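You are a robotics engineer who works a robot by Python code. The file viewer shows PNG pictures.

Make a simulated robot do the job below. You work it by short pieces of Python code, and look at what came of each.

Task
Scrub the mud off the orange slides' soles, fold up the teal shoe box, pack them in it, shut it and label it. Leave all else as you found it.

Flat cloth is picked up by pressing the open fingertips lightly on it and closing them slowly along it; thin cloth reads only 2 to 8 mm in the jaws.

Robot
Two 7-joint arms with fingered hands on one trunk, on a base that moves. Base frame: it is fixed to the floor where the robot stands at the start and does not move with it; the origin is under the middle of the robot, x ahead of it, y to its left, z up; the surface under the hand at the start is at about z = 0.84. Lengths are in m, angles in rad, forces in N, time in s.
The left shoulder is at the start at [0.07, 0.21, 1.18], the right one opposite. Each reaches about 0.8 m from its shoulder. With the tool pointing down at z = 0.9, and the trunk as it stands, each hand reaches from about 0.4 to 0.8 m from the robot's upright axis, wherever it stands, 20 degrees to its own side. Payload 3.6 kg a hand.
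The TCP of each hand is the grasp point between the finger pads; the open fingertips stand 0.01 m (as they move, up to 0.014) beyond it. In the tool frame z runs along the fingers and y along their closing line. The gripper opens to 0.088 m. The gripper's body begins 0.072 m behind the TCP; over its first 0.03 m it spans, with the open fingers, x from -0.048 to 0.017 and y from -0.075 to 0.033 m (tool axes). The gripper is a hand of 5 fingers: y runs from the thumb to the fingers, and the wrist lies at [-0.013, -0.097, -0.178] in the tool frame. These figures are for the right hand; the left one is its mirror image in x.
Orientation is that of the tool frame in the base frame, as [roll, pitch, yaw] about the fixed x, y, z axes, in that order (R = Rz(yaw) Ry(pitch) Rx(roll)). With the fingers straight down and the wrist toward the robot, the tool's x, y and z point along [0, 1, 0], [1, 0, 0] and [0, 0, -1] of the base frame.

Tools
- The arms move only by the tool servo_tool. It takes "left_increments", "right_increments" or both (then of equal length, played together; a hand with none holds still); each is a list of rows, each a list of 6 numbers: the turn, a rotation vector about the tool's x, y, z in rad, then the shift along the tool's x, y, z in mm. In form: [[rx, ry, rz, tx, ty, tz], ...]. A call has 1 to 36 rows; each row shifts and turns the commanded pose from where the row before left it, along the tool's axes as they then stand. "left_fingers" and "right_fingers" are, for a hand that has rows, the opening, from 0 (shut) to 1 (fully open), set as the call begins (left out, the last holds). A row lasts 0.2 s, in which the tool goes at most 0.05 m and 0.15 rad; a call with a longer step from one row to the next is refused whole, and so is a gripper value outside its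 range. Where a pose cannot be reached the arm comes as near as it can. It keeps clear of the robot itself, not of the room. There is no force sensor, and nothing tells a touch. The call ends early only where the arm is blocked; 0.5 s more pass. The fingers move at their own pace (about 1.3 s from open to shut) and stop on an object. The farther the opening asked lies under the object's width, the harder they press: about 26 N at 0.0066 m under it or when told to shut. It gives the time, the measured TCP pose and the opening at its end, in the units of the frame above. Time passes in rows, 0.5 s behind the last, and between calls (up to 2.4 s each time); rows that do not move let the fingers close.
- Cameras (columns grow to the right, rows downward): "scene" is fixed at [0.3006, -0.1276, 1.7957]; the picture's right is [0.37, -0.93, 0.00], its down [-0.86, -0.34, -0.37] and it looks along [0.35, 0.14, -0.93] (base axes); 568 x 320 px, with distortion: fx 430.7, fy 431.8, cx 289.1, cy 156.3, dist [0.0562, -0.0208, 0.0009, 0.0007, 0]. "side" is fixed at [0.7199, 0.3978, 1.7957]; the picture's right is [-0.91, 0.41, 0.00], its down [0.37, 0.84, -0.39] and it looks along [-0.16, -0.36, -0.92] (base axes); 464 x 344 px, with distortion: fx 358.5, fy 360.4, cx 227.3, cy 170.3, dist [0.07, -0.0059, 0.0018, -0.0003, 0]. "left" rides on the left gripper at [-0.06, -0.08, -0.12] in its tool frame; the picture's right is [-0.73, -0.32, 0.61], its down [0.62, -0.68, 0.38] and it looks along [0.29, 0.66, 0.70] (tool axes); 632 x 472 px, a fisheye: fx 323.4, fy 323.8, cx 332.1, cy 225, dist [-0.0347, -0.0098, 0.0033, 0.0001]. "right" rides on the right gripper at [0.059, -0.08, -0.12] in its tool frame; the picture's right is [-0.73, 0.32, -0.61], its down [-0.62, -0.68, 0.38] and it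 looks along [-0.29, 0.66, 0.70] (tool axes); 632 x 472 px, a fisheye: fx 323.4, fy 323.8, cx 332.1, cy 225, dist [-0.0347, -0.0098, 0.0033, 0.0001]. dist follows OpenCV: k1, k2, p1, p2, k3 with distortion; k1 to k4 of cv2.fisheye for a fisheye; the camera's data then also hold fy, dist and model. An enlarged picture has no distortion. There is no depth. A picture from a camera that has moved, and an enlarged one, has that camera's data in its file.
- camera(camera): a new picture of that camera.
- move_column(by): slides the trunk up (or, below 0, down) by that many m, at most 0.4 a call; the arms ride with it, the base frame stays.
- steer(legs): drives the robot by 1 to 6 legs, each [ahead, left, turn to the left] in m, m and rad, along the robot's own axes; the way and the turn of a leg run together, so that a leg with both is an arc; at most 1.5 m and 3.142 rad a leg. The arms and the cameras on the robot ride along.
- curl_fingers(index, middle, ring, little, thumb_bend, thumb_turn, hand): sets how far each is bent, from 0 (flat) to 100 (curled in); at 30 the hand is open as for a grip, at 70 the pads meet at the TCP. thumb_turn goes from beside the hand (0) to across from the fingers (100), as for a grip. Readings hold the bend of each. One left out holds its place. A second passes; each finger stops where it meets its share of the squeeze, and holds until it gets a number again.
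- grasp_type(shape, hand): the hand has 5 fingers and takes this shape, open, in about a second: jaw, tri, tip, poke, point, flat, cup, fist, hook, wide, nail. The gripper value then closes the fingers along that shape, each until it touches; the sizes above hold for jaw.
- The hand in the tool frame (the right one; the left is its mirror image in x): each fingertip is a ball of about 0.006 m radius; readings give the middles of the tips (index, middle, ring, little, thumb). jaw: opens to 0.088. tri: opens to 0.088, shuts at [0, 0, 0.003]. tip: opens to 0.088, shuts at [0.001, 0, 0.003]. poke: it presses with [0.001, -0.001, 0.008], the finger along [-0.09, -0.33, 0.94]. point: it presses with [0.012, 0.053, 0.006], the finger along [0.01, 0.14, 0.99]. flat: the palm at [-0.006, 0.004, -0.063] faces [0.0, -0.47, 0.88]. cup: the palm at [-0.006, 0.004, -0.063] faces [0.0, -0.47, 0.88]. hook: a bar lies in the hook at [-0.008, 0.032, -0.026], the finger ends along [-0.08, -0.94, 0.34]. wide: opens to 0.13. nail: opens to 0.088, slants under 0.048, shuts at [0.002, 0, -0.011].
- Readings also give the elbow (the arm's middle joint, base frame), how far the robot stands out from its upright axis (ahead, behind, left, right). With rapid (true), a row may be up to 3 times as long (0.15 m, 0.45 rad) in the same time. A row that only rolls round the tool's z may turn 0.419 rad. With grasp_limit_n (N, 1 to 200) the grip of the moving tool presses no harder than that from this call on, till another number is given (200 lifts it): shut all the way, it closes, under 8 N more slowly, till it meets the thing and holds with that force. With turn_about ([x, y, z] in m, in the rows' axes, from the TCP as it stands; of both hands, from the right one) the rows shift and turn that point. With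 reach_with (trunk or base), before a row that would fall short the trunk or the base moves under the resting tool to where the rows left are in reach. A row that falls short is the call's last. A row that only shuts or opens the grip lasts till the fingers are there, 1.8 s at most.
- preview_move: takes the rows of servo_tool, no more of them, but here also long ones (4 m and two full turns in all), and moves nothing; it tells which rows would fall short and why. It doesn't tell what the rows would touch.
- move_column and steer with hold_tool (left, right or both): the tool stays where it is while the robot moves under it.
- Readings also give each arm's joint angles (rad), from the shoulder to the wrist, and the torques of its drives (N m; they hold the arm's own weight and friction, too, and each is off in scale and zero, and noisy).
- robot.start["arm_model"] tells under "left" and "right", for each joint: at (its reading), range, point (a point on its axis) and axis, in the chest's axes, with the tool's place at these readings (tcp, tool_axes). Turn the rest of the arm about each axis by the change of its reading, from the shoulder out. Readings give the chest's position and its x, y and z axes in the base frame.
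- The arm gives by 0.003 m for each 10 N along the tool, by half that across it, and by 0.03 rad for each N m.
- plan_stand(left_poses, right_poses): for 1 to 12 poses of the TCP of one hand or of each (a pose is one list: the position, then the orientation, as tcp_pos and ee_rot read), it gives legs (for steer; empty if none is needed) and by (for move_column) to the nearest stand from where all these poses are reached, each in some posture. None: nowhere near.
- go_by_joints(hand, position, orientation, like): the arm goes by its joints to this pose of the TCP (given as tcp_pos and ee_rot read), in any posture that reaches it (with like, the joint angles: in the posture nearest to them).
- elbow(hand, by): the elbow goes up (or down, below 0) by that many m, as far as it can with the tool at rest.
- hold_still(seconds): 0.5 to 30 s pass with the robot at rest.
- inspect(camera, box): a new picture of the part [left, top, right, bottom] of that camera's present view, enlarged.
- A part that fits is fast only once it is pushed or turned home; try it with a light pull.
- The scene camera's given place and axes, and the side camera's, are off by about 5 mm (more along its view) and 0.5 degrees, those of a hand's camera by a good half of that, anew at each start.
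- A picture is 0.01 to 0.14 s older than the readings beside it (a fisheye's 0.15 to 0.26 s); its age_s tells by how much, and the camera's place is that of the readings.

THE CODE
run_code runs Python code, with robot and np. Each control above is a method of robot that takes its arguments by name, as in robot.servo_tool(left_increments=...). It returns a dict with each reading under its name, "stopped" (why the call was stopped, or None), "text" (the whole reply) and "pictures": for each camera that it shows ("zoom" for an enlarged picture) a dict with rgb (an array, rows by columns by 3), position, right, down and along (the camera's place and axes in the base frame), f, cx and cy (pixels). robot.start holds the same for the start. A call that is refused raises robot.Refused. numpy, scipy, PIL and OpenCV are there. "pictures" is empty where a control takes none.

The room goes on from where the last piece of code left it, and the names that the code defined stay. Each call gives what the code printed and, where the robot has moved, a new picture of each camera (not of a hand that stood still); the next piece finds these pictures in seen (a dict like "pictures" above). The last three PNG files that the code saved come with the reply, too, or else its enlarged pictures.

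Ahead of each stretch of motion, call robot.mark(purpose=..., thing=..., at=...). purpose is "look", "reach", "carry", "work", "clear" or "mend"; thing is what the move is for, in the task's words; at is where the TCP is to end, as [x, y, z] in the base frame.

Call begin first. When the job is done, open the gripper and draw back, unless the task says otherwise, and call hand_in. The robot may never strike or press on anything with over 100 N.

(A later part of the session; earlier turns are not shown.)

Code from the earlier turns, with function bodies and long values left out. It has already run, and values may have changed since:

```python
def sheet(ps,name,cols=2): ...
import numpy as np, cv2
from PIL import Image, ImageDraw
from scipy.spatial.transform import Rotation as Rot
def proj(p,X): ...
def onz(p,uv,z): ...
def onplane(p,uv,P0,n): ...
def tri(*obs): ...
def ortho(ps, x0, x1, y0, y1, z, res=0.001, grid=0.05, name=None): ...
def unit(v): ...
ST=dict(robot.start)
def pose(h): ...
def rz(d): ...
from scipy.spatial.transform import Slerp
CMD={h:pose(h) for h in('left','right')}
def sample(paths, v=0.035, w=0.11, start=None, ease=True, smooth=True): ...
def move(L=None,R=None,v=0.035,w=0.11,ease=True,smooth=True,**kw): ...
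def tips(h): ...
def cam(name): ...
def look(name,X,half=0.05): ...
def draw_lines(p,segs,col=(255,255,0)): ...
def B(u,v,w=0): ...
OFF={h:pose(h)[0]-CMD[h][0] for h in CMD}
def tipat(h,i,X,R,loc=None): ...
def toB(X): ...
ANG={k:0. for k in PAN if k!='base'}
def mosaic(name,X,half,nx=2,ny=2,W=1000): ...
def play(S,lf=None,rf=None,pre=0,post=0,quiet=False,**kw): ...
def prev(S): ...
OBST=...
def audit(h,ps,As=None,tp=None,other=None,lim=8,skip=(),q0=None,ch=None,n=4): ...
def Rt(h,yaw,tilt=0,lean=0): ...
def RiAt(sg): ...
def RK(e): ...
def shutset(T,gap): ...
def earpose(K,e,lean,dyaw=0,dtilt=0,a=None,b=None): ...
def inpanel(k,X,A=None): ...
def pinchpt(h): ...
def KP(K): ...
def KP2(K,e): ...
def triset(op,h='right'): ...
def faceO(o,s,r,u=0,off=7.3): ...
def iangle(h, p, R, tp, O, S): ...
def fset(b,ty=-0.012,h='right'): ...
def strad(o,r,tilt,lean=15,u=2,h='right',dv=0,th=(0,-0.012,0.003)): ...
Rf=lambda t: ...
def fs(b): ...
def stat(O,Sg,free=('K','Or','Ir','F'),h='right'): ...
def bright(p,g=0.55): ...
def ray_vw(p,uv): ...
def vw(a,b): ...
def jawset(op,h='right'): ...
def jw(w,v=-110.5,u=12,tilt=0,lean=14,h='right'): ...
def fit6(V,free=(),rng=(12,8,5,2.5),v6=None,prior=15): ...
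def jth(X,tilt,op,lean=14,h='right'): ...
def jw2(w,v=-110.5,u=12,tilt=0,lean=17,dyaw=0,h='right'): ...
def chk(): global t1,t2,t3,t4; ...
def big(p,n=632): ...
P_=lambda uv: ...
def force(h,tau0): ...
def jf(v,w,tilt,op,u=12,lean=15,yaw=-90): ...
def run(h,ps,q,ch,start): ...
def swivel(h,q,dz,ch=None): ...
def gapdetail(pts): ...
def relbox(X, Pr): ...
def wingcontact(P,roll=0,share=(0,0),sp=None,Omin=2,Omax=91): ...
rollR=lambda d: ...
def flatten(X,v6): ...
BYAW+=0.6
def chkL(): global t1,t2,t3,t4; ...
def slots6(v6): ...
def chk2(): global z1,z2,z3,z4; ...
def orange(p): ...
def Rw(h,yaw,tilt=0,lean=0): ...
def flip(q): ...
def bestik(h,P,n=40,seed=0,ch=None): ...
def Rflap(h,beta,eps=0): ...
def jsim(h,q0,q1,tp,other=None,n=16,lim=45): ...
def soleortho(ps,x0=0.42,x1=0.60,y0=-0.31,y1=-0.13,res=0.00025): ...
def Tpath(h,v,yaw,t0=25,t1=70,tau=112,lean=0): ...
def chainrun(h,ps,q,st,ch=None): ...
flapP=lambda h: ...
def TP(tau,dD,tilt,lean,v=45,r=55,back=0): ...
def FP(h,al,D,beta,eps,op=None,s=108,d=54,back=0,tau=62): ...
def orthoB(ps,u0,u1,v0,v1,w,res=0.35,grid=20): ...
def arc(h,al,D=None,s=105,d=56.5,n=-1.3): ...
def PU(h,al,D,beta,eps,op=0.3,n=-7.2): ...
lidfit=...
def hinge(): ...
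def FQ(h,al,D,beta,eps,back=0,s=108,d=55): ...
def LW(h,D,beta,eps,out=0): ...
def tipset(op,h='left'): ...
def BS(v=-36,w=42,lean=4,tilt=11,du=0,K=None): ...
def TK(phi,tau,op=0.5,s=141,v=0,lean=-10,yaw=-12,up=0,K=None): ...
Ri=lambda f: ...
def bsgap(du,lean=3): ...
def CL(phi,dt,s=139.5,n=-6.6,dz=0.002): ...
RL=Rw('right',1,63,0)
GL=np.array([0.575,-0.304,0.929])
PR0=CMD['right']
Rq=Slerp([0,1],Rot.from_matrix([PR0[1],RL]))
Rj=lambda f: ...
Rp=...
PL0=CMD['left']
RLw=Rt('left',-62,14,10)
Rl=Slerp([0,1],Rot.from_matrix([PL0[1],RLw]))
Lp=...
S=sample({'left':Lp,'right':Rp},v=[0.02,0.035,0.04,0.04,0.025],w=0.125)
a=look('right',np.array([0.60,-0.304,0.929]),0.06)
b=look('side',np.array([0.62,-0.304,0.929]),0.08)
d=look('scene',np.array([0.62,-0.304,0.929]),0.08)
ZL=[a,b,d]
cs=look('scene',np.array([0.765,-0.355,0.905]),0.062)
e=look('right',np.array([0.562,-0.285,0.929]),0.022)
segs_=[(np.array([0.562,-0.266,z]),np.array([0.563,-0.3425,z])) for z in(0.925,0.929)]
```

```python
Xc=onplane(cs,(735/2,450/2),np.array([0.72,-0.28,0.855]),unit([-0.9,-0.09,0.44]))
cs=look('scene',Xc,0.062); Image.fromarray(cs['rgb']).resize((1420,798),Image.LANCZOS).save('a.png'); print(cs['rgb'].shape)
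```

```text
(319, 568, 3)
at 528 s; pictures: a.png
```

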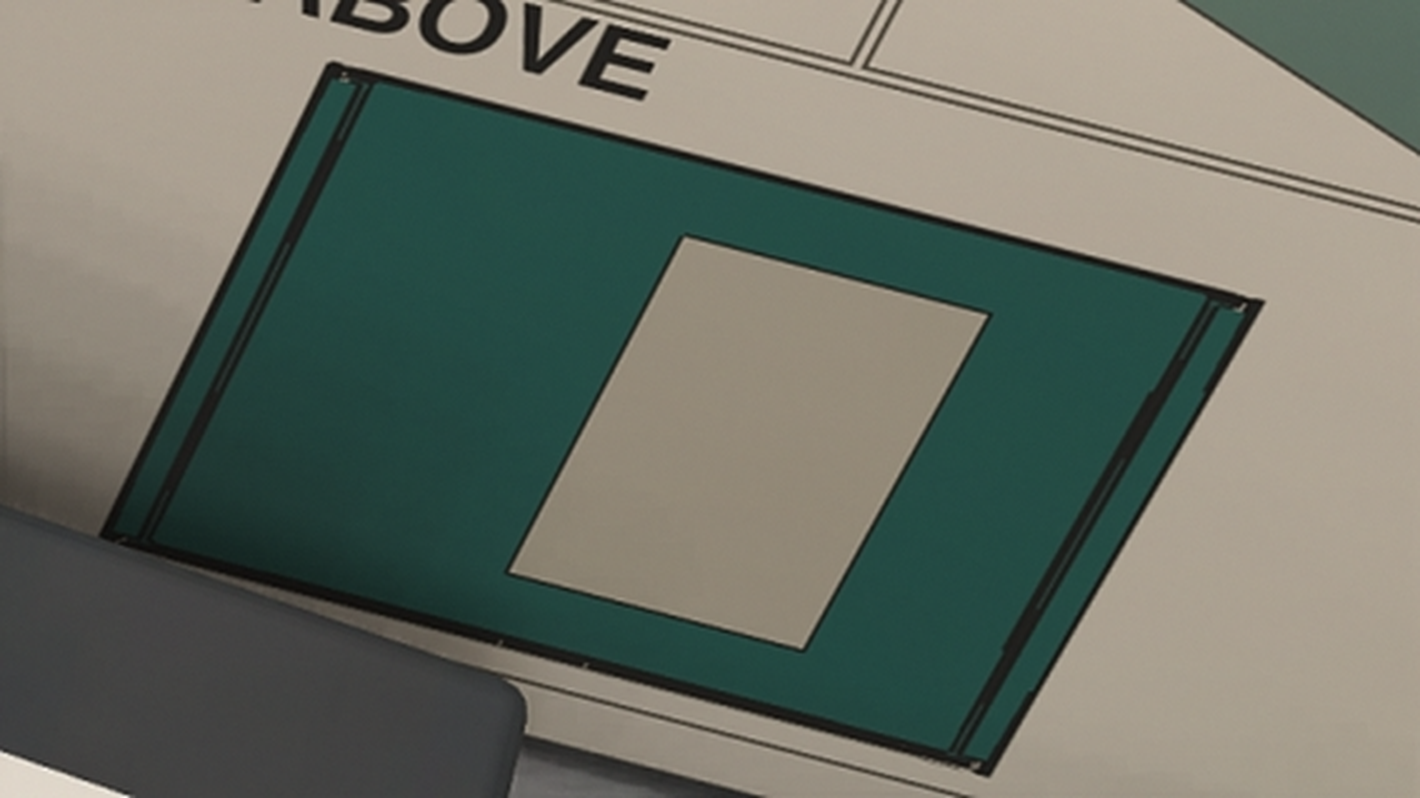

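```python
Hm=cv2.getPerspectiveTransform(np.float32([(330,63),(1264,301),(990,775),(100,537)]),np.float32([(83,116),(83,-116),(-82,-116),(-82,116)]))
LT=cv2.perspectiveTransform(np.float32([[(684,235),(992,314),(804,651),(507,572),(500,643),(585,664)]]),Hm)[0]; print(np.round(LT,1),'centre',LT[:4].mean(0))
GL=np.array([0.5745,-0.3035,0.9293]); RL=Rw('right',0.5,64,0)
PG=tipat('right',0,GL,RL,[0,0,0.003])
Rp=[(PG[0]+[-0.022,0,0.004],RL),PG]
audit('right',Rp,tp=tipset(0.4,'right'),lim=20,n=6)
S=sample({'right':Rp},v=[0.016,0.009])
if prev(S):
    robot.mark(purpose='reach',thing='label',at=[float(a) for a in PG[0]])
    play(S,rf=0.35)
    print(np.round(tips('right')[[0,4]],4))
    a=look('right',GL,0.05); b=look('side',GL,0.06); sheet([a,b],'a.png')
```

```text
[[ 58.8  17.5]
 [ 58.8 -59.3]
 [-58.6 -59.1]
 [-58.6  17.6]
 [-81.7  10.6]
 [-81.1 -11.3]] centre [  0.073  -20.8389]
0 [ -31. -374.   79.] e0.000 m0.27 [-1.6 -1.1  2.3] index3/label:18.3 thumb3/label:18.8
1 [  -9. -377.   75.] e0.000 m0.38 [-1.6 -1.   2.3] thumb3/label:13.1 index3/label:14.3 middle2/label:14.4 middle3/label:14.9 index3/disp:15 thumb2/label:16.4
6 rows; every row is in reach
right tcp [ 0.5709 -0.3013  0.9302] off mm [-0.4  1.7  0.1] rot [ 0.    -0.004 -0.003] open 0.0301 q [-0.04  1.06 -0.93  1.83 -1.46 -1.23  2.34] elbow [0.2284, -0.496, 1.1084] gap 0.01
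[[ 0.5841 -0.301   0.9485]
 [ 0.5631 -0.3012  0.9088]]
at 530 s; pictures: scene, right, side, a.png
```

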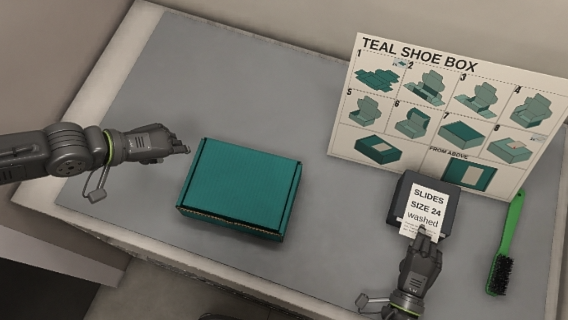

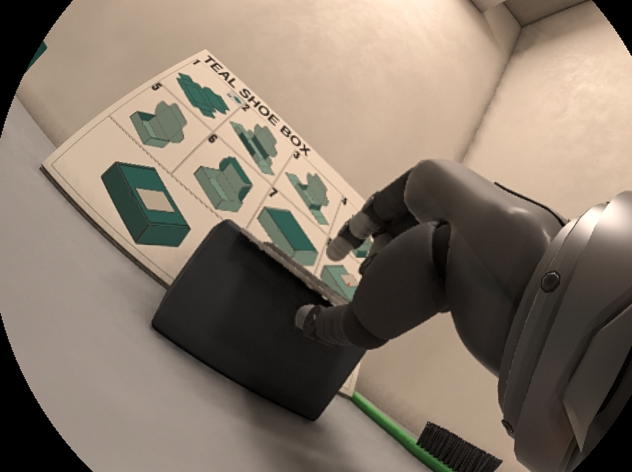

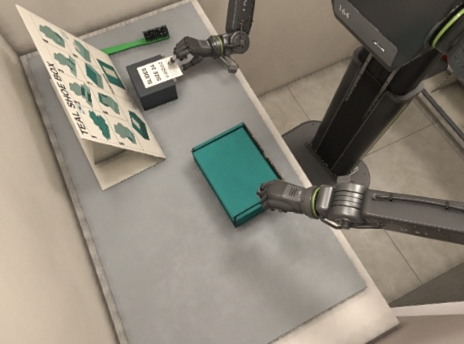

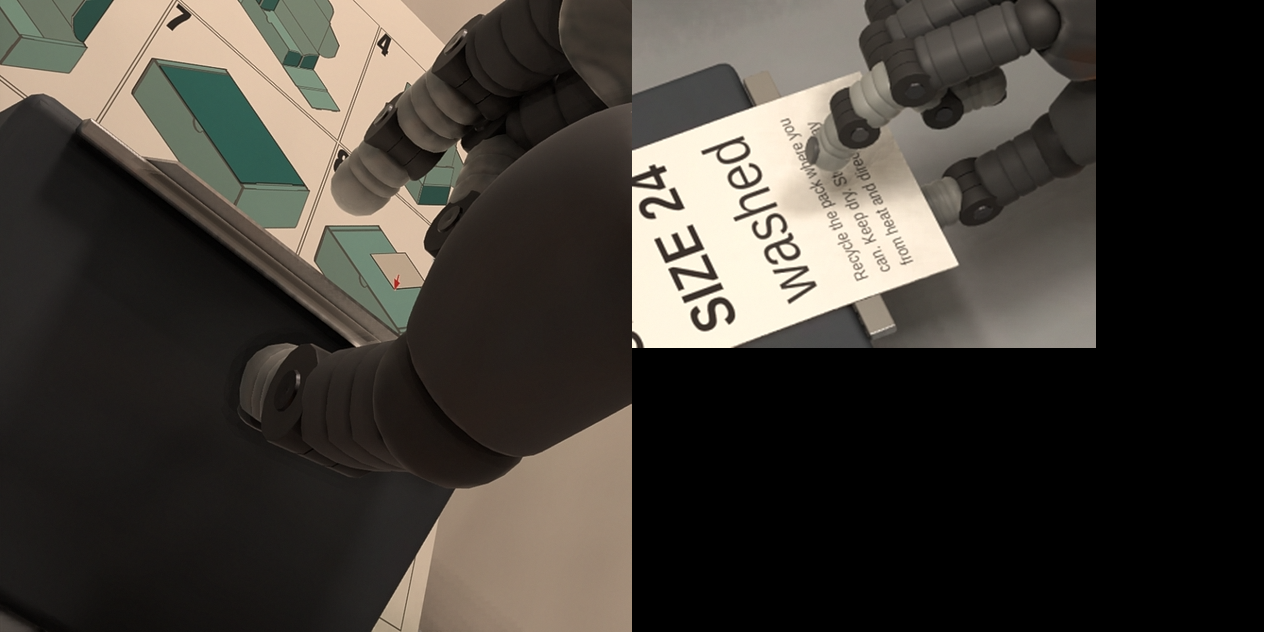

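```python
robot.mark(purpose='work',thing='label: peel it off the dispenser',at=[float(a) for a in PG[0]+[-0.035,0,0.03]])
play({'right':[CMD['right']]},rf=0.0,grasp_limit_n=14); print(ST['right_bend'],np.round(tips('right')[[0,4]],4))
a=look('right',GL+[0.02,0,0],0.06)
Rp=[(PG[0]+[-0.008,0,0.003],RL),(PG[0]+[-0.022,0,0.014],Rw('right',0.5,68,0)),(PG[0]+[-0.034,0.002,0.035],Rw('right',0.5,73,0))]
S=sample({'right':Rp},v=[0.005,0.009,0.012])
if prev(S): play(S)
b=look('right',pose('right')[0]+[0.04,0,-0.005],0.08); c=look('scene',pose('right')[0]+[0.06,0,-0.02],0.1); d=look('left',pose('right')[0]+[0.06,0,-0.02],0.1)
sheet([a,b],'a.png'); sheet([c,d],'b.png')
```

```text
right tcp [ 0.5704 -0.3014  0.9311] off mm [-0.9  1.6  1. ] rot [ 0.001 -0.007 -0.006] open 0.0 q [-0.04  1.06 -0.93  1.83 -1.47 -1.23  2.34] elbow [0.229, -0.4947, 1.1095] gap 0.01
[70.0, 97.0, 98.0, 99.0, 69.0, 100.0] [[ 0.5746 -0.3003  0.9323]
 [ 0.5695 -0.3017  0.9244]]
7 rows; every row is in reach
right tcp [ 0.5359 -0.3012  0.9643] off mm [-1.4 -0.2 -0.8] rot [ 0.001  0.005 -0.006] open 0.0 q [-0.28  1.02 -0.71  1.91 -1.68 -1.28  2.35] elbow [0.1897, -0.4971, 1.1025] gap 0.01
at 534 s; pictures: scene, right, side, a.png, b.png
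```

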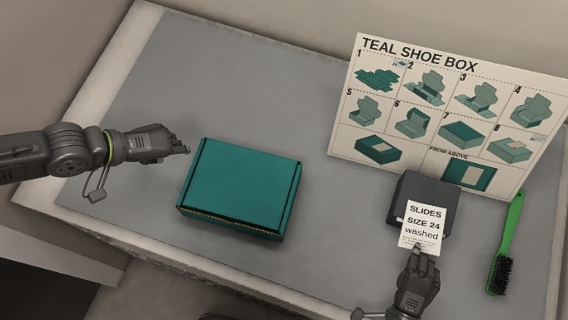

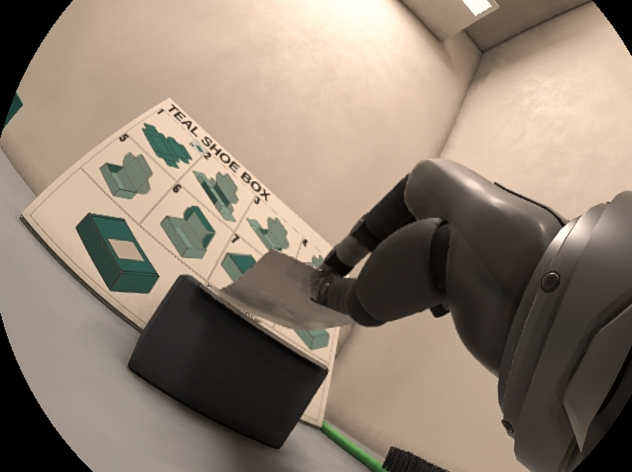

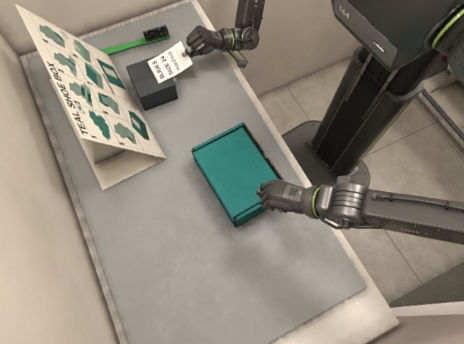

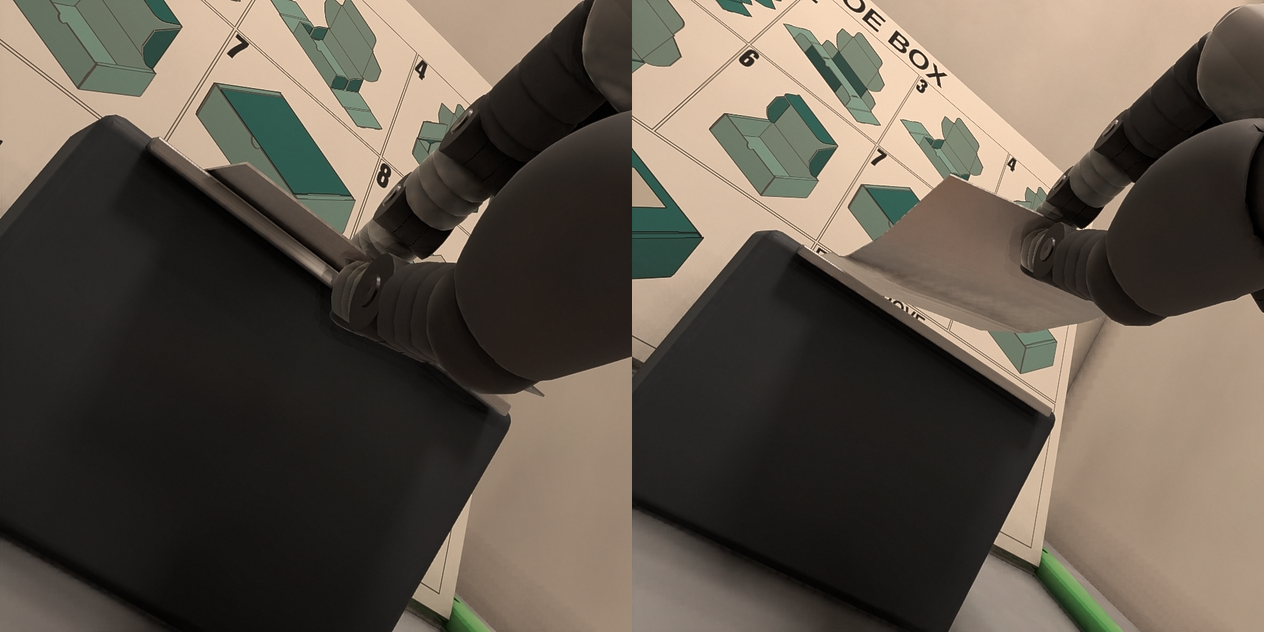

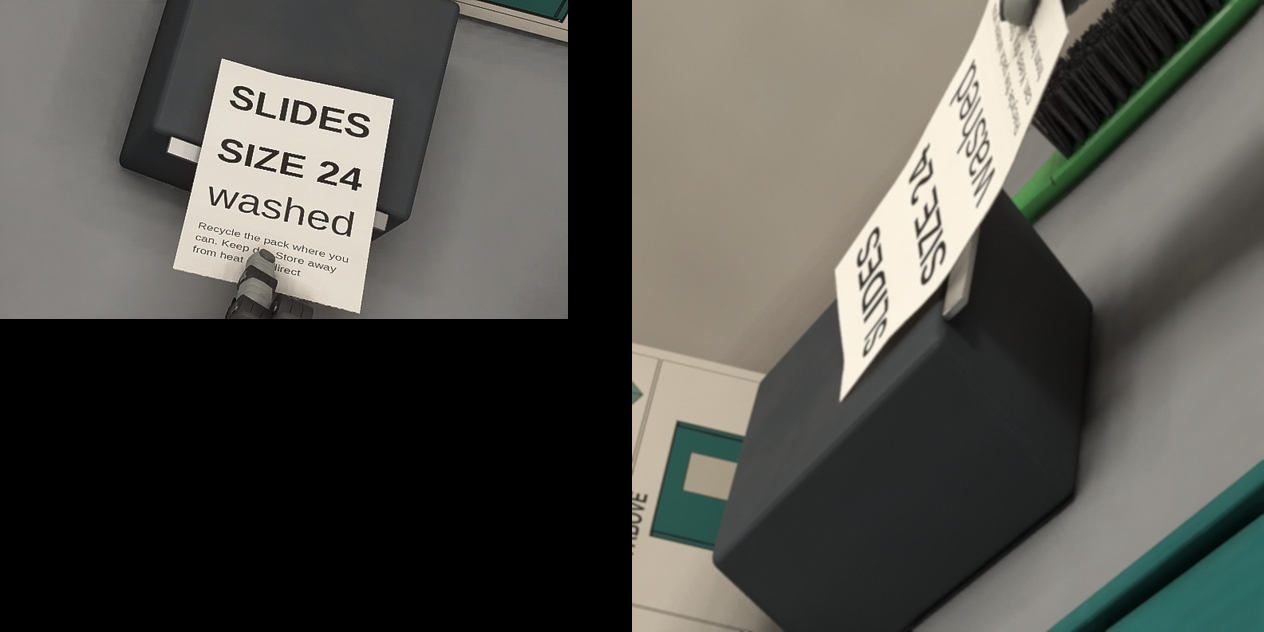

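```python
OBST.pop('label',None)
def LP(u,v,w,tilt,yaw=0,lean=0): return tipat('right',0,B(u,v,w),Rt('right',yaw,tilt,lean),[0,0,0.003])
for tilt in(72,66,60):
    Rp=[(np.array([0.524,-0.285,1.0]),Rw('right',1,73,0)),(np.array([0.505,-0.13,1.02]),Rw('right',2,tilt,0)),LP(-42,-21,152,tilt,-4)]
    chainrun('right',Rp+[LP(-45,-21,100,tilt,-4)],np.array(ST['right_joint angles']),CMD['right'])
    prev(sample({'right':Rp+[LP(-45,-21,100,tilt,-4)]}))
```

```text
right 0.16/0.03/0.000 0.22/0.05/0.000 0.35/0.07/0.000 0.27/0.34/0.000 [-0.07  0.06 -0.98  1.58 -2.   -1.15  1.82] [ 0.17 -0.24  0.97]
14 rows; every row is in reach
right 0.16/0.03/0.000 0.22/0.05/0.000 0.30/0.09/0.000 0.32/0.34/0.000 [-0.09  0.06 -0.98  1.67 -1.87 -1.09  1.69] [ 0.17 -0.24  0.97]
14 rows; every row is in reach
right 0.16/0.03/0.000 0.21/0.06/0.000 0.23/0.11/0.000 0.36/0.34/0.000 [-0.11  0.06 -0.96  1.75 -1.73 -1.06  1.56] [ 0.16 -0.24  0.97]
14 rows; every row is in reach
at 534 s; pictures: scene, side
```

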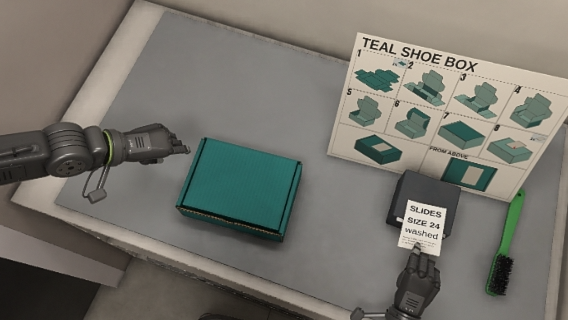

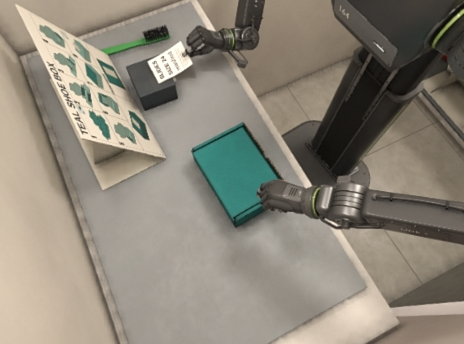

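```python
import inspect as _i
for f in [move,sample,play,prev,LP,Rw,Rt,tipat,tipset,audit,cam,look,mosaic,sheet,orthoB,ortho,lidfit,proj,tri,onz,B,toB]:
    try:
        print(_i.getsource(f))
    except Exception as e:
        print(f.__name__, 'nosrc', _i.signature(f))
print(pose('right'),pose('left'))
```

```text
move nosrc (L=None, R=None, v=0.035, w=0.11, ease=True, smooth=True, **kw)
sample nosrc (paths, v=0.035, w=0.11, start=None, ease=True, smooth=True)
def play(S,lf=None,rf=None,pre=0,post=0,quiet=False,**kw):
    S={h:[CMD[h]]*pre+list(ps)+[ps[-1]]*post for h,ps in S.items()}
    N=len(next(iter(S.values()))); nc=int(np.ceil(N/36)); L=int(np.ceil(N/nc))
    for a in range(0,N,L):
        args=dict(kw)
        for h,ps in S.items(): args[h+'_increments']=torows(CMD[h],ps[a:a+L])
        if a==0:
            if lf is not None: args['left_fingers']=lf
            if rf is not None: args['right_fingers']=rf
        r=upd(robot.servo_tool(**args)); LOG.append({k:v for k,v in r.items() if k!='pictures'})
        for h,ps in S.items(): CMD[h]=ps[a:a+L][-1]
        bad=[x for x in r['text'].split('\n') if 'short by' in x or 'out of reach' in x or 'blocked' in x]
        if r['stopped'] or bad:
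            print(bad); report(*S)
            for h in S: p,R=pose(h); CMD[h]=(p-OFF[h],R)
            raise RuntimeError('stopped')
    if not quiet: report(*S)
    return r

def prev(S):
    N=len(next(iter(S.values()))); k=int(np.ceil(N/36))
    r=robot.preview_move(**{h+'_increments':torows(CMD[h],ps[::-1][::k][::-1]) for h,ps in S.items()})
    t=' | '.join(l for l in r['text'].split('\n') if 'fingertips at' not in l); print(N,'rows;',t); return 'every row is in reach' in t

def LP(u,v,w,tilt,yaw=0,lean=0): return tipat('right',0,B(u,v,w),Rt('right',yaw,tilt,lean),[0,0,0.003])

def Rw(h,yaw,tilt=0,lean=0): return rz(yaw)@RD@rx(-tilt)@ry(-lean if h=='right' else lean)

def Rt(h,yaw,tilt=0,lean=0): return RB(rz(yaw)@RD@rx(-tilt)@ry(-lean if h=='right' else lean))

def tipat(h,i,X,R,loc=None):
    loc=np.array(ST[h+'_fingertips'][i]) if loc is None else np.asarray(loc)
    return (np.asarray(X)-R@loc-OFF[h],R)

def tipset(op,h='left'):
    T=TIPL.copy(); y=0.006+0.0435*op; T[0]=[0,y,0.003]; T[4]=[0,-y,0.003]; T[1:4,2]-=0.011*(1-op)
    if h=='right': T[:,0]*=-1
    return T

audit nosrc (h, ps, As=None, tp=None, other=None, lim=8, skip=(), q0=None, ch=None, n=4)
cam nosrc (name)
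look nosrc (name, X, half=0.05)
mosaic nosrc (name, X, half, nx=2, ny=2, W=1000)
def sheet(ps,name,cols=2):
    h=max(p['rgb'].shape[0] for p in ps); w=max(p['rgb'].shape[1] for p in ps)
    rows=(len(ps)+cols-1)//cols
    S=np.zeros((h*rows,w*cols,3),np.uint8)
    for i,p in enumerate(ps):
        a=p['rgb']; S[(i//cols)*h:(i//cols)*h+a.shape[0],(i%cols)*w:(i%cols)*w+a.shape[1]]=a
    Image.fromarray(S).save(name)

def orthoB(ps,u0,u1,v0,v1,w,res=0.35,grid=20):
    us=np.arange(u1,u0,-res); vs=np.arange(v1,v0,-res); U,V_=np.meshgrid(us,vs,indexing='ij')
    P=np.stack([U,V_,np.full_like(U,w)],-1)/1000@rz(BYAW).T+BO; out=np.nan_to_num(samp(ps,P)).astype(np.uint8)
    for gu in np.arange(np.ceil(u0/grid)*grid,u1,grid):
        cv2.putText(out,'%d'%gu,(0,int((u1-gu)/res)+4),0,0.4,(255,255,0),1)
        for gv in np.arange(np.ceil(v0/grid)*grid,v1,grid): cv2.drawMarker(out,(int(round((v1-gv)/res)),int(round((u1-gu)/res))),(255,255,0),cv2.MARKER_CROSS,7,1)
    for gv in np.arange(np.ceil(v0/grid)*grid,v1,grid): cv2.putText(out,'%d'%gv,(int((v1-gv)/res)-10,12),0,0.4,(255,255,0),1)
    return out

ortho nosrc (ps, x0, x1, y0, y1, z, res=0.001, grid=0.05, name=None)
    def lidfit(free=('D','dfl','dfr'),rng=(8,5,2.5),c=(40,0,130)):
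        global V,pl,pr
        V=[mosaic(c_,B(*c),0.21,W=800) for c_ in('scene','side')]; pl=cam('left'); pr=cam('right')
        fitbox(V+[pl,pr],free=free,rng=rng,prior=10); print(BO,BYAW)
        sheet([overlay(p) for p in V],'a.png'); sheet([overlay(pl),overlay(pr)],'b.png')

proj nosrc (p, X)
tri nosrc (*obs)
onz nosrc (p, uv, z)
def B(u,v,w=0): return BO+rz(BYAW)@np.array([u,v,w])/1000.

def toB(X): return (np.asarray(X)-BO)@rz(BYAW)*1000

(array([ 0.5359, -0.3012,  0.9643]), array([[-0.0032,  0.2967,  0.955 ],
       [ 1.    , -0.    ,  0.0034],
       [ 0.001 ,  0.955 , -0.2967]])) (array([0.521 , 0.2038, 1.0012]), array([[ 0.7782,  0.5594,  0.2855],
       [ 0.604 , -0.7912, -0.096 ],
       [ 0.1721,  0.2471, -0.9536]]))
at 534 s; pictures: none, as the robot has not moved
```

```python
a=mosaic('scene',np.array([0.62,-0.15,0.95]),0.33,W=1100); b=mosaic('side',np.array([0.62,-0.15,0.95]),0.33,W=1100)
Image.fromarray(a['rgb']).save('a.png'); Image.fromarray(b['rgb']).save('b.png')
sheet([cam('left'),cam('right')],'c.png')
```

```text
at 534 s; pictures: a.png, b.png, c.png
```

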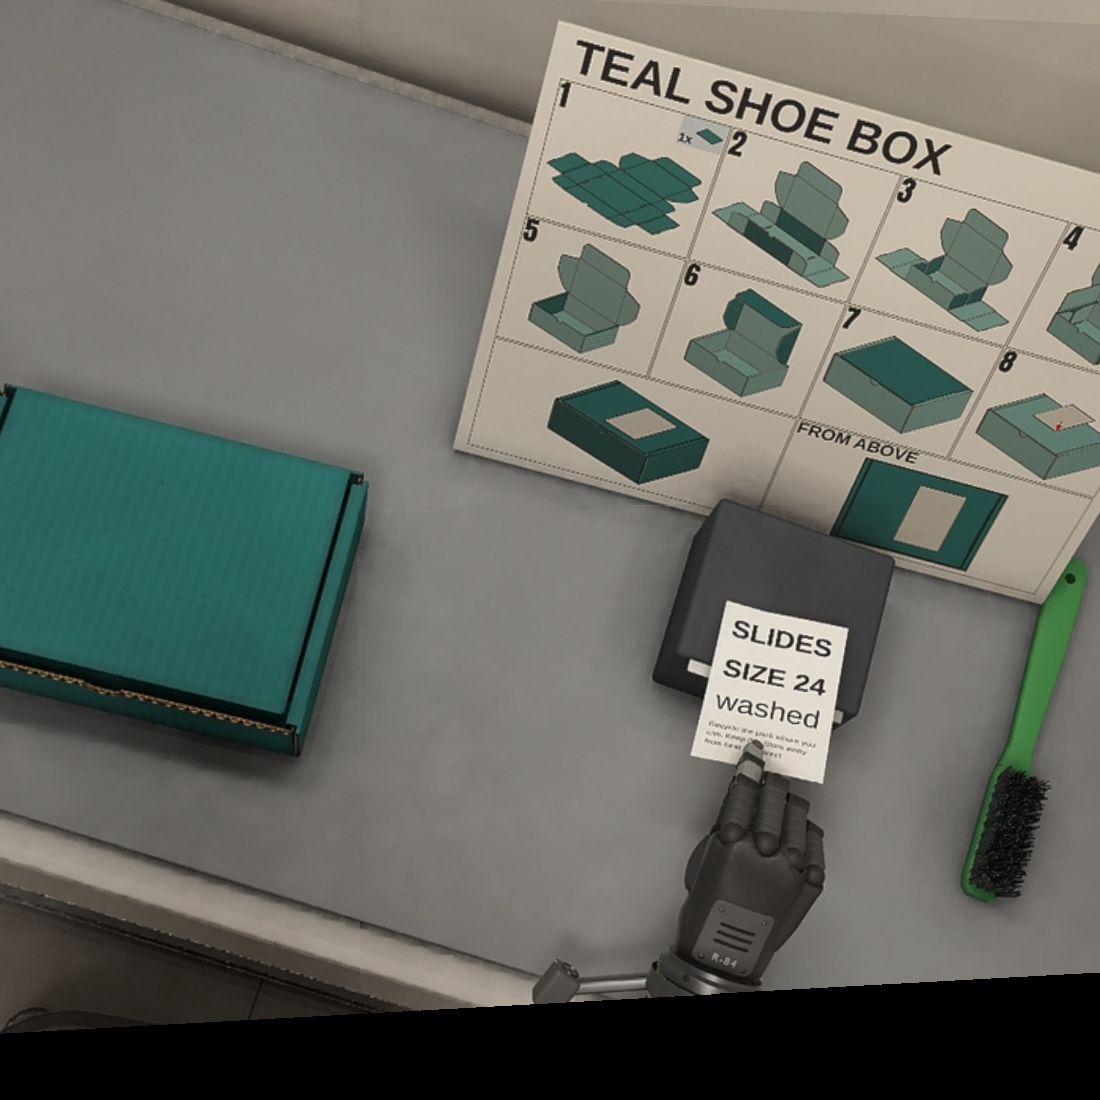

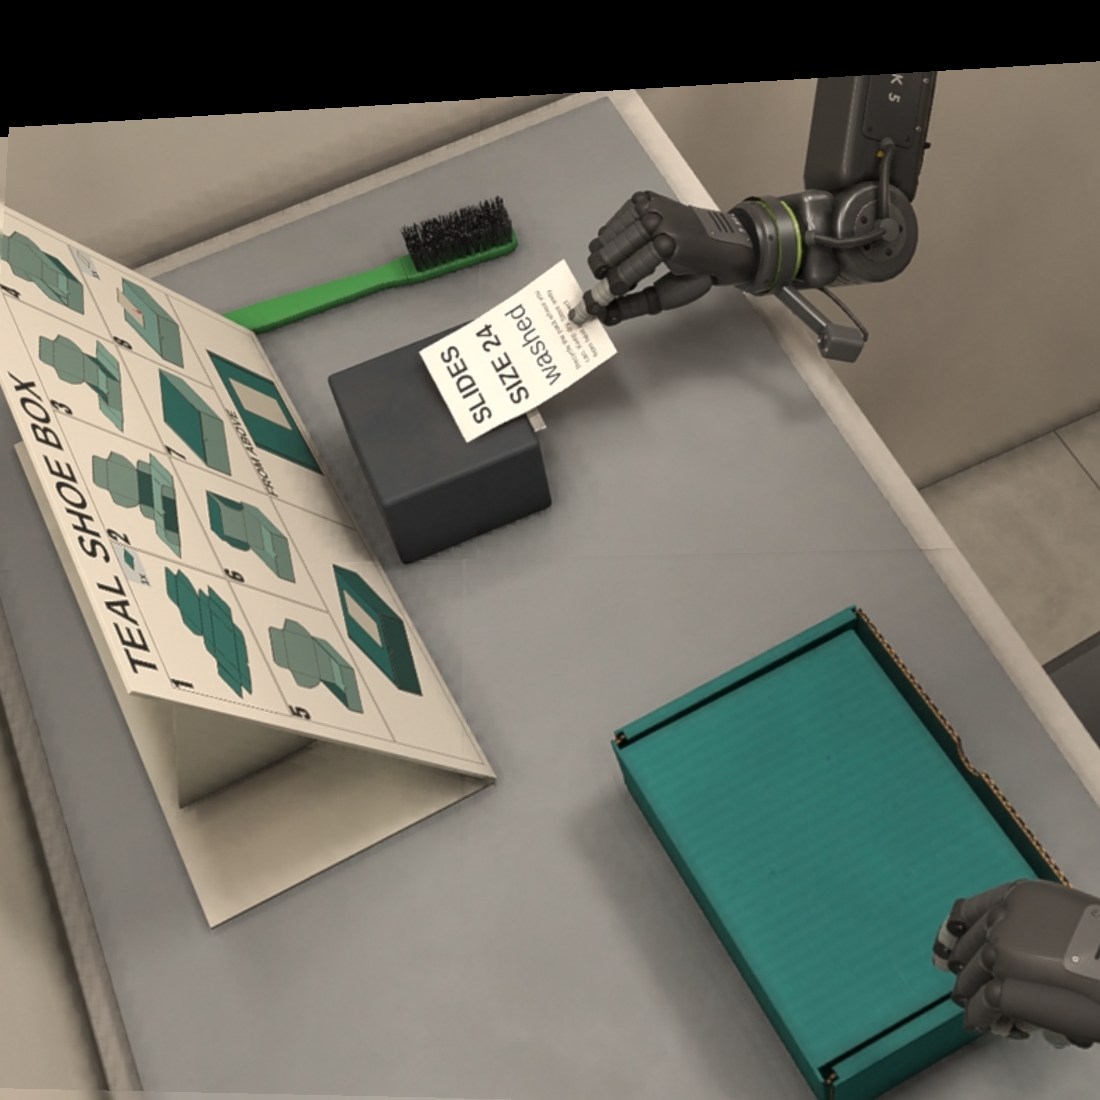

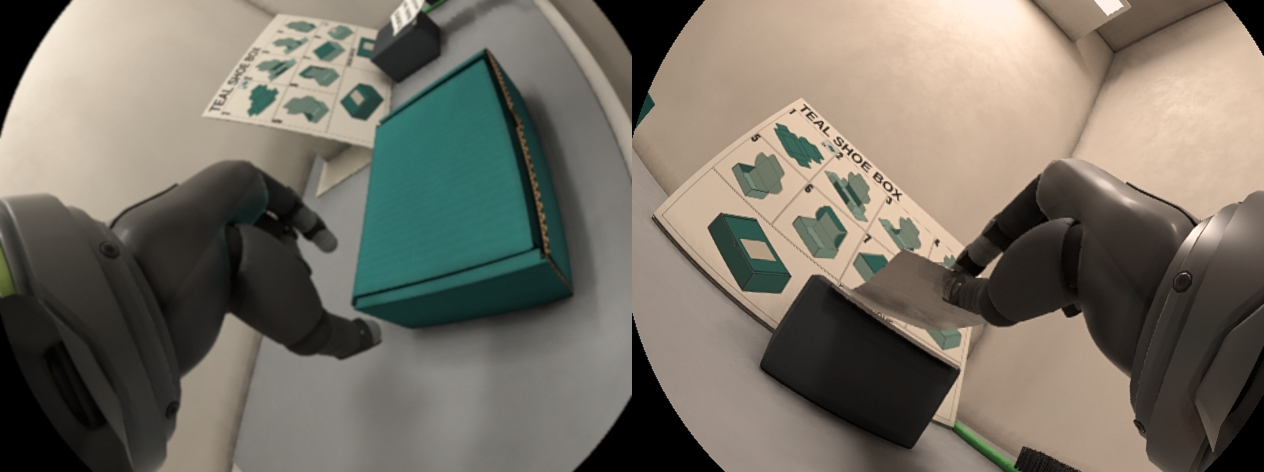

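```python
path=[(np.array([0.526,-0.290,1.005]),Rw('right',1,73,0)),(np.array([0.505,-0.13,1.035]),Rw('right',2,72,0)),LP(-42,-21,168,72,-4)]
S=sample({'right':path},v=0.022,w=0.1)
if prev(S):
    robot.mark(purpose='carry',thing='label',at=[float(x) for x in path[-1][0]])
    play(S)
    robot.hold_still(seconds=0.5)
a=look('scene',B(0,-21,130),0.12); b=look('side',B(0,-21,130),0.12)
sheet([a,b],'a.png'); pl=cam('left'); pr=cam('right'); sheet([pl,pr],'b.png')
print(a['rgb'].shape,b['rgb'].shape)
```

```text
19 rows; every row is in reach
right tcp [0.4921 0.0499 1.0241] off mm [-0.4  3.   0.9] rot [-0.     0.005  0.001] open 0.0 q [-0.07  0.07 -1.    1.83 -1.88 -1.08  1.56] elbow [0.1698, -0.2392, 0.9708] gap 0.34
(319, 568, 3) (348, 464, 3)
at 539 s; pictures: scene, right, side, a.png, b.png
```

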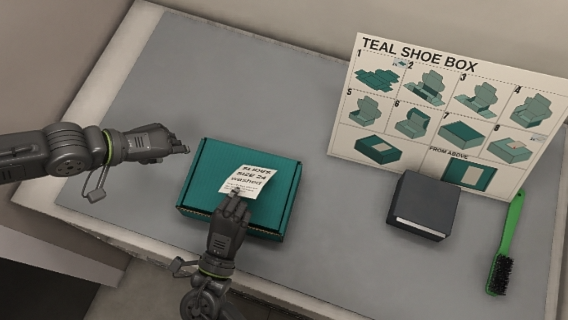

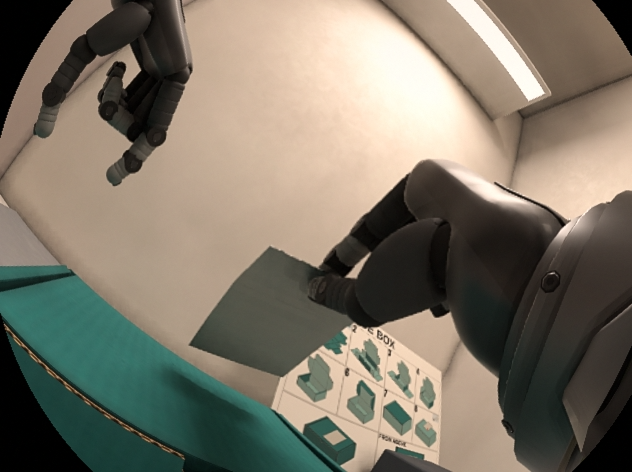

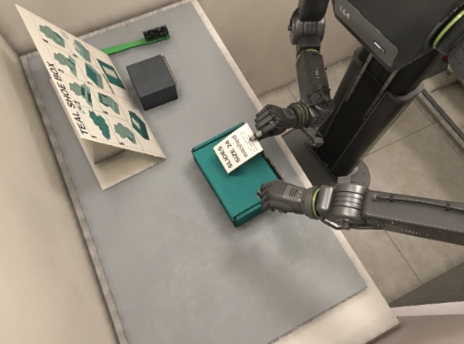

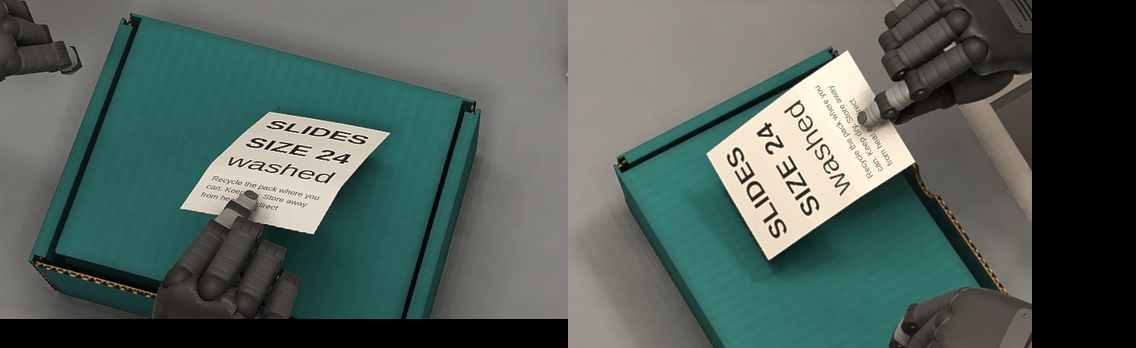

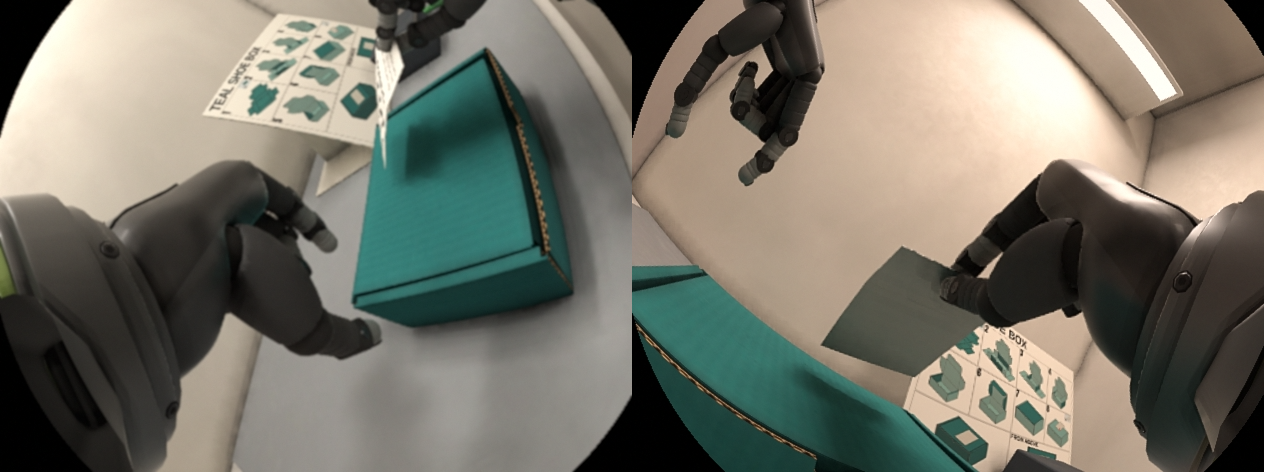

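```python
A=mosaic('scene',B(0,-10,120),0.14,W=900); Bq=mosaic('side',B(0,-10,120),0.14,W=900)
Image.fromarray(A['rgb']).save('a.png'); Image.fromarray(Bq['rgb']).save('b.png')
def quad(p,thr=170):
    g=p['rgb'].min(2); m=(g>thr*0.8).astype(np.uint8)
    m=cv2.morphologyEx(m,cv2.MORPH_CLOSE,np.ones((15,15),np.uint8))
    n,lab,st,_=cv2.connectedComponentsWithStats(m); 
    k=lab[p['rgb'].shape[0]//2,p['rgb'].shape[1]//2]
    if k==0: k=1+np.argmax(st[1:,4])
    c=max(cv2.findContours((lab==k).astype(np.uint8),cv2.RETR_EXTERNAL,cv2.CHAIN_APPROX_NONE)[0],key=len)
    h=cv2.convexHull(c); return cv2.approxPolyDP(h,25,True)[:,0]
print(quad(A),quad(Bq))
```

```text
[[669 396]
 [530 578]
 [291 530]
 [449 357]] [[519 169]
 [649 384]
 [368 572]
 [248 367]]
at 539 s; pictures: a.png, b.png
```

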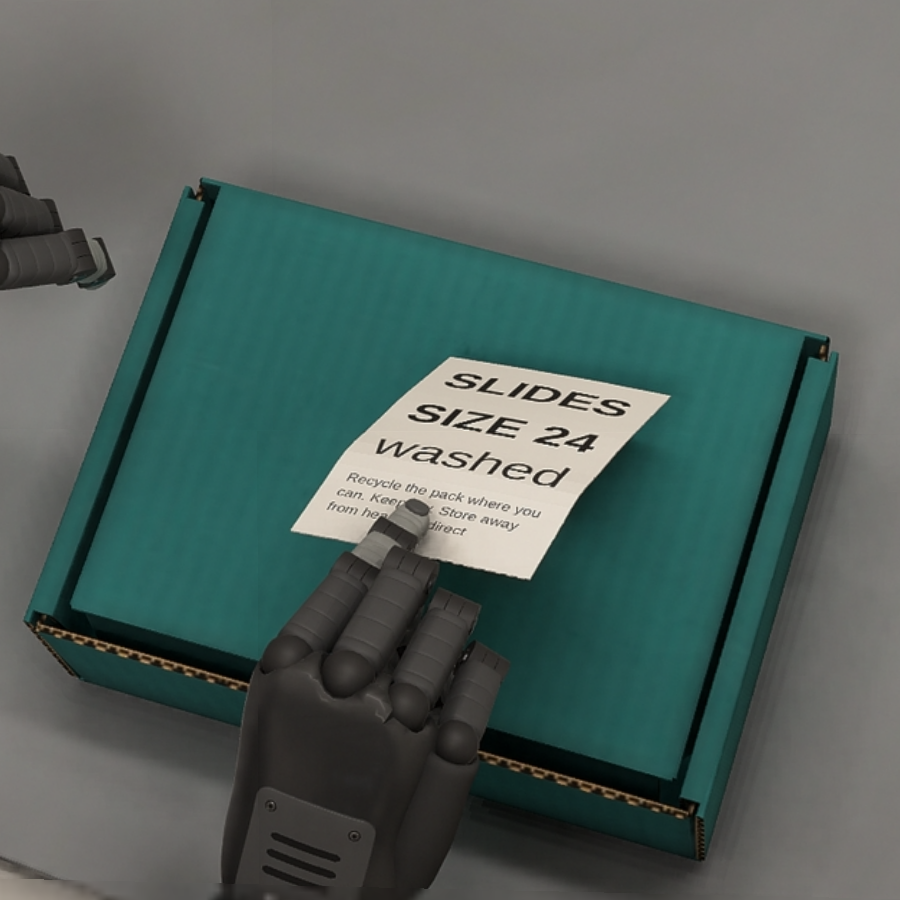

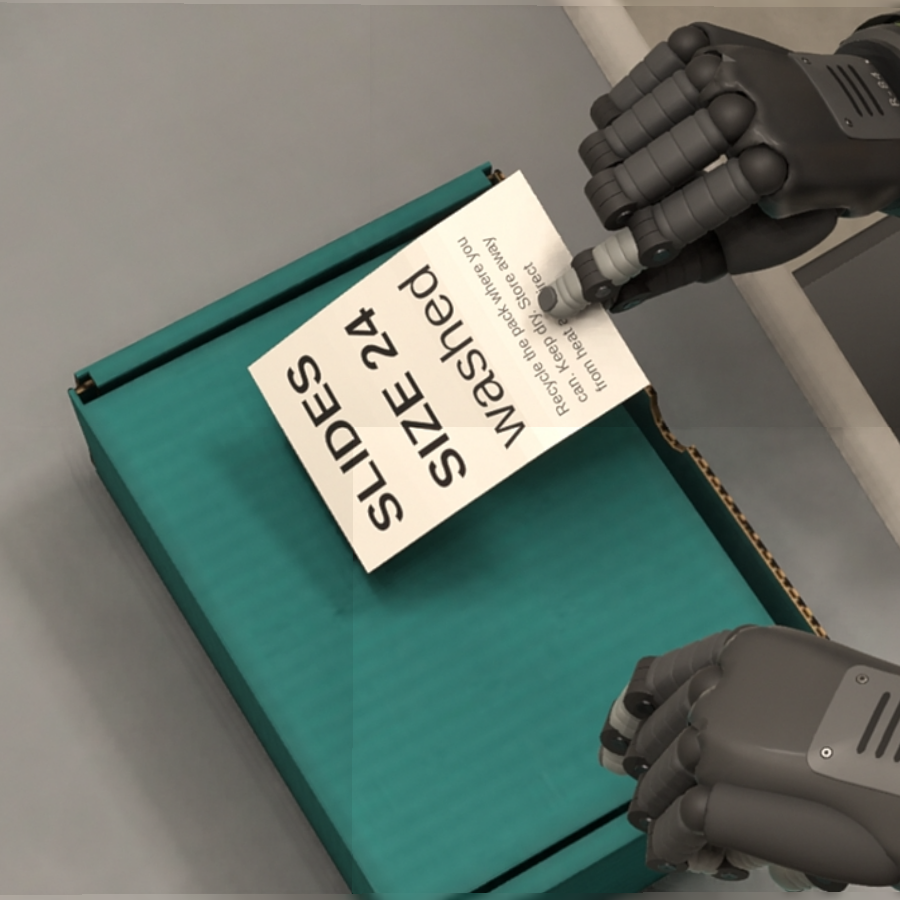

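```python
obs={'FL':((450,357),(368,573)),'FR':((671,396),(248,367)),'NR':((531,579),(520,170)),'NL':((291,530),(650,385))}
LC={}
for k,(a_,b_) in obs.items():
    r=tri((A,a_),(Bq,b_)); X=r[0] if isinstance(r,tuple) else r
    LC[k]=toB(X); print(k,LC[k].round(1), r[1:] if isinstance(r,tuple) else '')
for k,(a_,b_) in {'lidFR':((672,778),None),'lidFL':((72,603),None),'lidBL':((215,182),None),'lidBR':((812,337),None)}.items():
    print(k,toB(onz(A,a_,B(0,0,77)[2])).round(1))
print(toB(pose('right')[0]), toB(tips('right')[0]) if callable(tips) else '')
print(ST['right_fingertips'],ST['left_fingertips'])
```

```text
FL [38.   4.  96.1] (array([0., 0.]),)
FR [ 37.9 -70.4 112.7] (array([0., 0.]),)
NR [-50.2 -55.1 181.7] (array([0.0003, 0.0003]),)
NL [-50.3  19.3 164.8] (array([0.0002, 0.0002]),)
lidFR [ -71.8 -101.1   77. ]
lidFL [-69.8 101.6  77. ]
lidBL [ 84.7 104.7  77. ]
lidBR [  82.7 -105.2   77. ]
[-45.3103 -17.2533 169.3   ] [-41.7416 -15.0936 170.7001]
[[0.0024, 0.0024, 0.0028], [-0.0076, -0.002, -0.0495], [-0.0211, -0.0039, -0.0555], [-0.03, -0.0043, -0.0593], [0.0001, -0.0052, 0.0014]] [[0.0, 0.029, 0.003], [0.0071, -0.0033, -0.0391], [0.0209, -0.0061, -0.0459], [0.0316, -0.0054, -0.0519], [0.0, -0.0297, 0.0031]]
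at 539 s; pictures: none, as the robot has not moved
```

```python
p0,R0=pose('right'); loc=np.array([0.0012,-0.0014,0.0021]); P0=p0+R0@loc; print(toB(P0))
ud=rz(BYAW)@np.array([1.,0,0]); vd=rz(BYAW)@np.array([0,1.,0])
from scipy.spatial.transform import Rotation as Rot
Rr=Rot.from_rotvec(ud*np.radians(12.7)).as_matrix()
for k,X in LC.items(): print(k,toB(P0+Rr@(B(*X)-P0)).round(1)-toB(P0).round(1))
R1=Rr@R0
def LQ(u,v,w,d=0): return tipat('right',0,B(u,v,w),Rot.from_rotvec(vd*np.radians(d)).as_matrix()@R1,loc)
print('OFF',OFF)
td=LQ(-22,-20,151)
arc=[LQ(-22,-20,142),LQ(-31,-20,128,2),LQ(-38,-20,113,5),LQ(-43,-20,97,8)]
S=sample({'right':[td]+arc},v=0.01,w=0.06); prev(S)
print(audit('right',S['right'],tp=np.array(ST['right_fingertips']),lim=12))
for yaw,tilt,lean in[(-80,0,0),(-80,0,10),(-70,0,10),(-90,0,10),(-70,-5,10)]:
    T=tipat('left',0,B(48,-15,83),Rt('left',yaw,tilt,lean)); H=tipat('left',0,B(48,-15,112),Rt('left',yaw,tilt,lean))
    print(yaw,tilt,lean); prev(sample({'left':[H,T]}))
```

```text
[-43.6768 -16.163  167.3117]
FL [ 81.7  35.3 -65. ]
FR [ 81.6 -40.9 -65.2]
NR [ -6.5 -41.1   5.5]
NL [-6.6 35.2  5.4]
OFF {'left': array([0.0008, 0.0002, 0.0003]), 'right': array([ 0.0005, -0.0005,  0.0005])}
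11 rows; every row is in reach
0 [-40. -20. 168.] e0.000 m0.36 [-1.9 -1.1  1.6] 
1 [-32. -21. 165.] e0.000 m0.35 [-1.9 -1.1  1.7] 
2 [-27. -21. 160.] e0.000 m0.34 [-1.9 -1.1  1.7] 
3 [-24. -21. 154.] e0.000 m0.33 [-1.9 -1.1  1.8] 
4 [-24. -21. 146.] e0.000 m0.32 [-1.9 -1.1  1.9] 
5 [-27. -21. 137.] e0.000 m0.32 [-1.9 -1.1  1.9] 
6 [-33. -21. 129.] e0.000 m0.32 [-1.9 -1.1  1.9] 
7 [-37. -21. 121.] e0.000 m0.32 [-1.9 -1.1  1.9] 
8 [-41. -21. 112.] e0.000 m0.32 [-1.9 -1.1  1.9] 
9 [-44. -21. 103.] e0.000 m0.33 [-1.9 -1.1  1.9] thumb2/D:10.2 thumb3/D:11.2
10 [-45. -21.  98.] e0.000 m0.33 [-1.9 -1.1  1.9] thumb2/D:6.2 thumb3/D:7.2 thumb2/T:9.3 thumb2/F:10.5
[-0.1335  0.0075 -0.9132  1.6705 -1.851  -1.0833  1.8568]
-80 0 0
6 rows; every row is in reach
-80 0 10
6 rows; every row is in reach
-70 0 10
6 rows; every row is in reach
-90 0 10
7 rows; every row is in reach
-70 -5 10
6 rows; every row is in reach
at 539 s; pictures: scene, side
```

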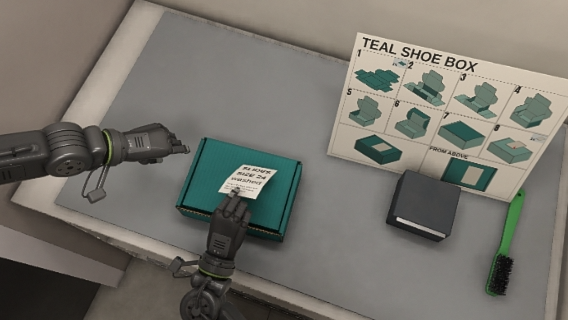

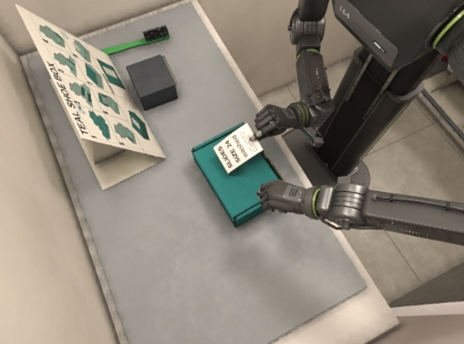

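```python
td=LQ(-22,-21,149)
S=sample({'right':[td]},v=0.008,w=0.05)
robot.mark(purpose='carry',thing='label',at=[float(x) for x in td[0]])
play(S)
A=mosaic('scene',B(0,-10,110),0.14,W=900); Bq=mosaic('side',B(0,-10,110),0.14,W=900)
Image.fromarray(A['rgb']).save('a.png'); Image.fromarray(Bq['rgb']).save('b.png')
def labcorn():
    qa,qb=quad(A),quad(Bq); print(qa.tolist(),qb.tolist())
    out=[]
    for a_ in qa:
        best=min(((tri((A,a_),(Bq,b_)),) for b_ in qb),key=lambda r:r[0][1].sum()+(1 if not 60<toB(r[0][0])[2]<200 else 0))[0]
        out.append(toB(best[0])); print(out[-1].round(1),best[1])
    return np.array(out)
LCn=labcorn()
```

```text
right tcp [0.5139 0.0507 1.0051] off mm [0.2 2.9 0.1] rot [-0.002  0.    -0.003] open 0.0 q [-0.02  0.04 -0.97  1.72 -1.85 -1.14  1.83] elbow [0.1865, -0.2296, 0.9709] gap 0.06
[[431, 292], [653, 349], [567, 532], [321, 468]] [[451, 222], [585, 414], [330, 642], [211, 452]]
[59.3 17.  83.2] [0.0004 0.0004]
[ 58.9 -58.4  83.4] [0.0003 0.0003]
[-28.7 -58.6 154.1] [0.0001 0.0001]
[-29.1  17.  153.8] [0. 0.]
at 541 s; pictures: scene, right, side, a.png, b.png
```

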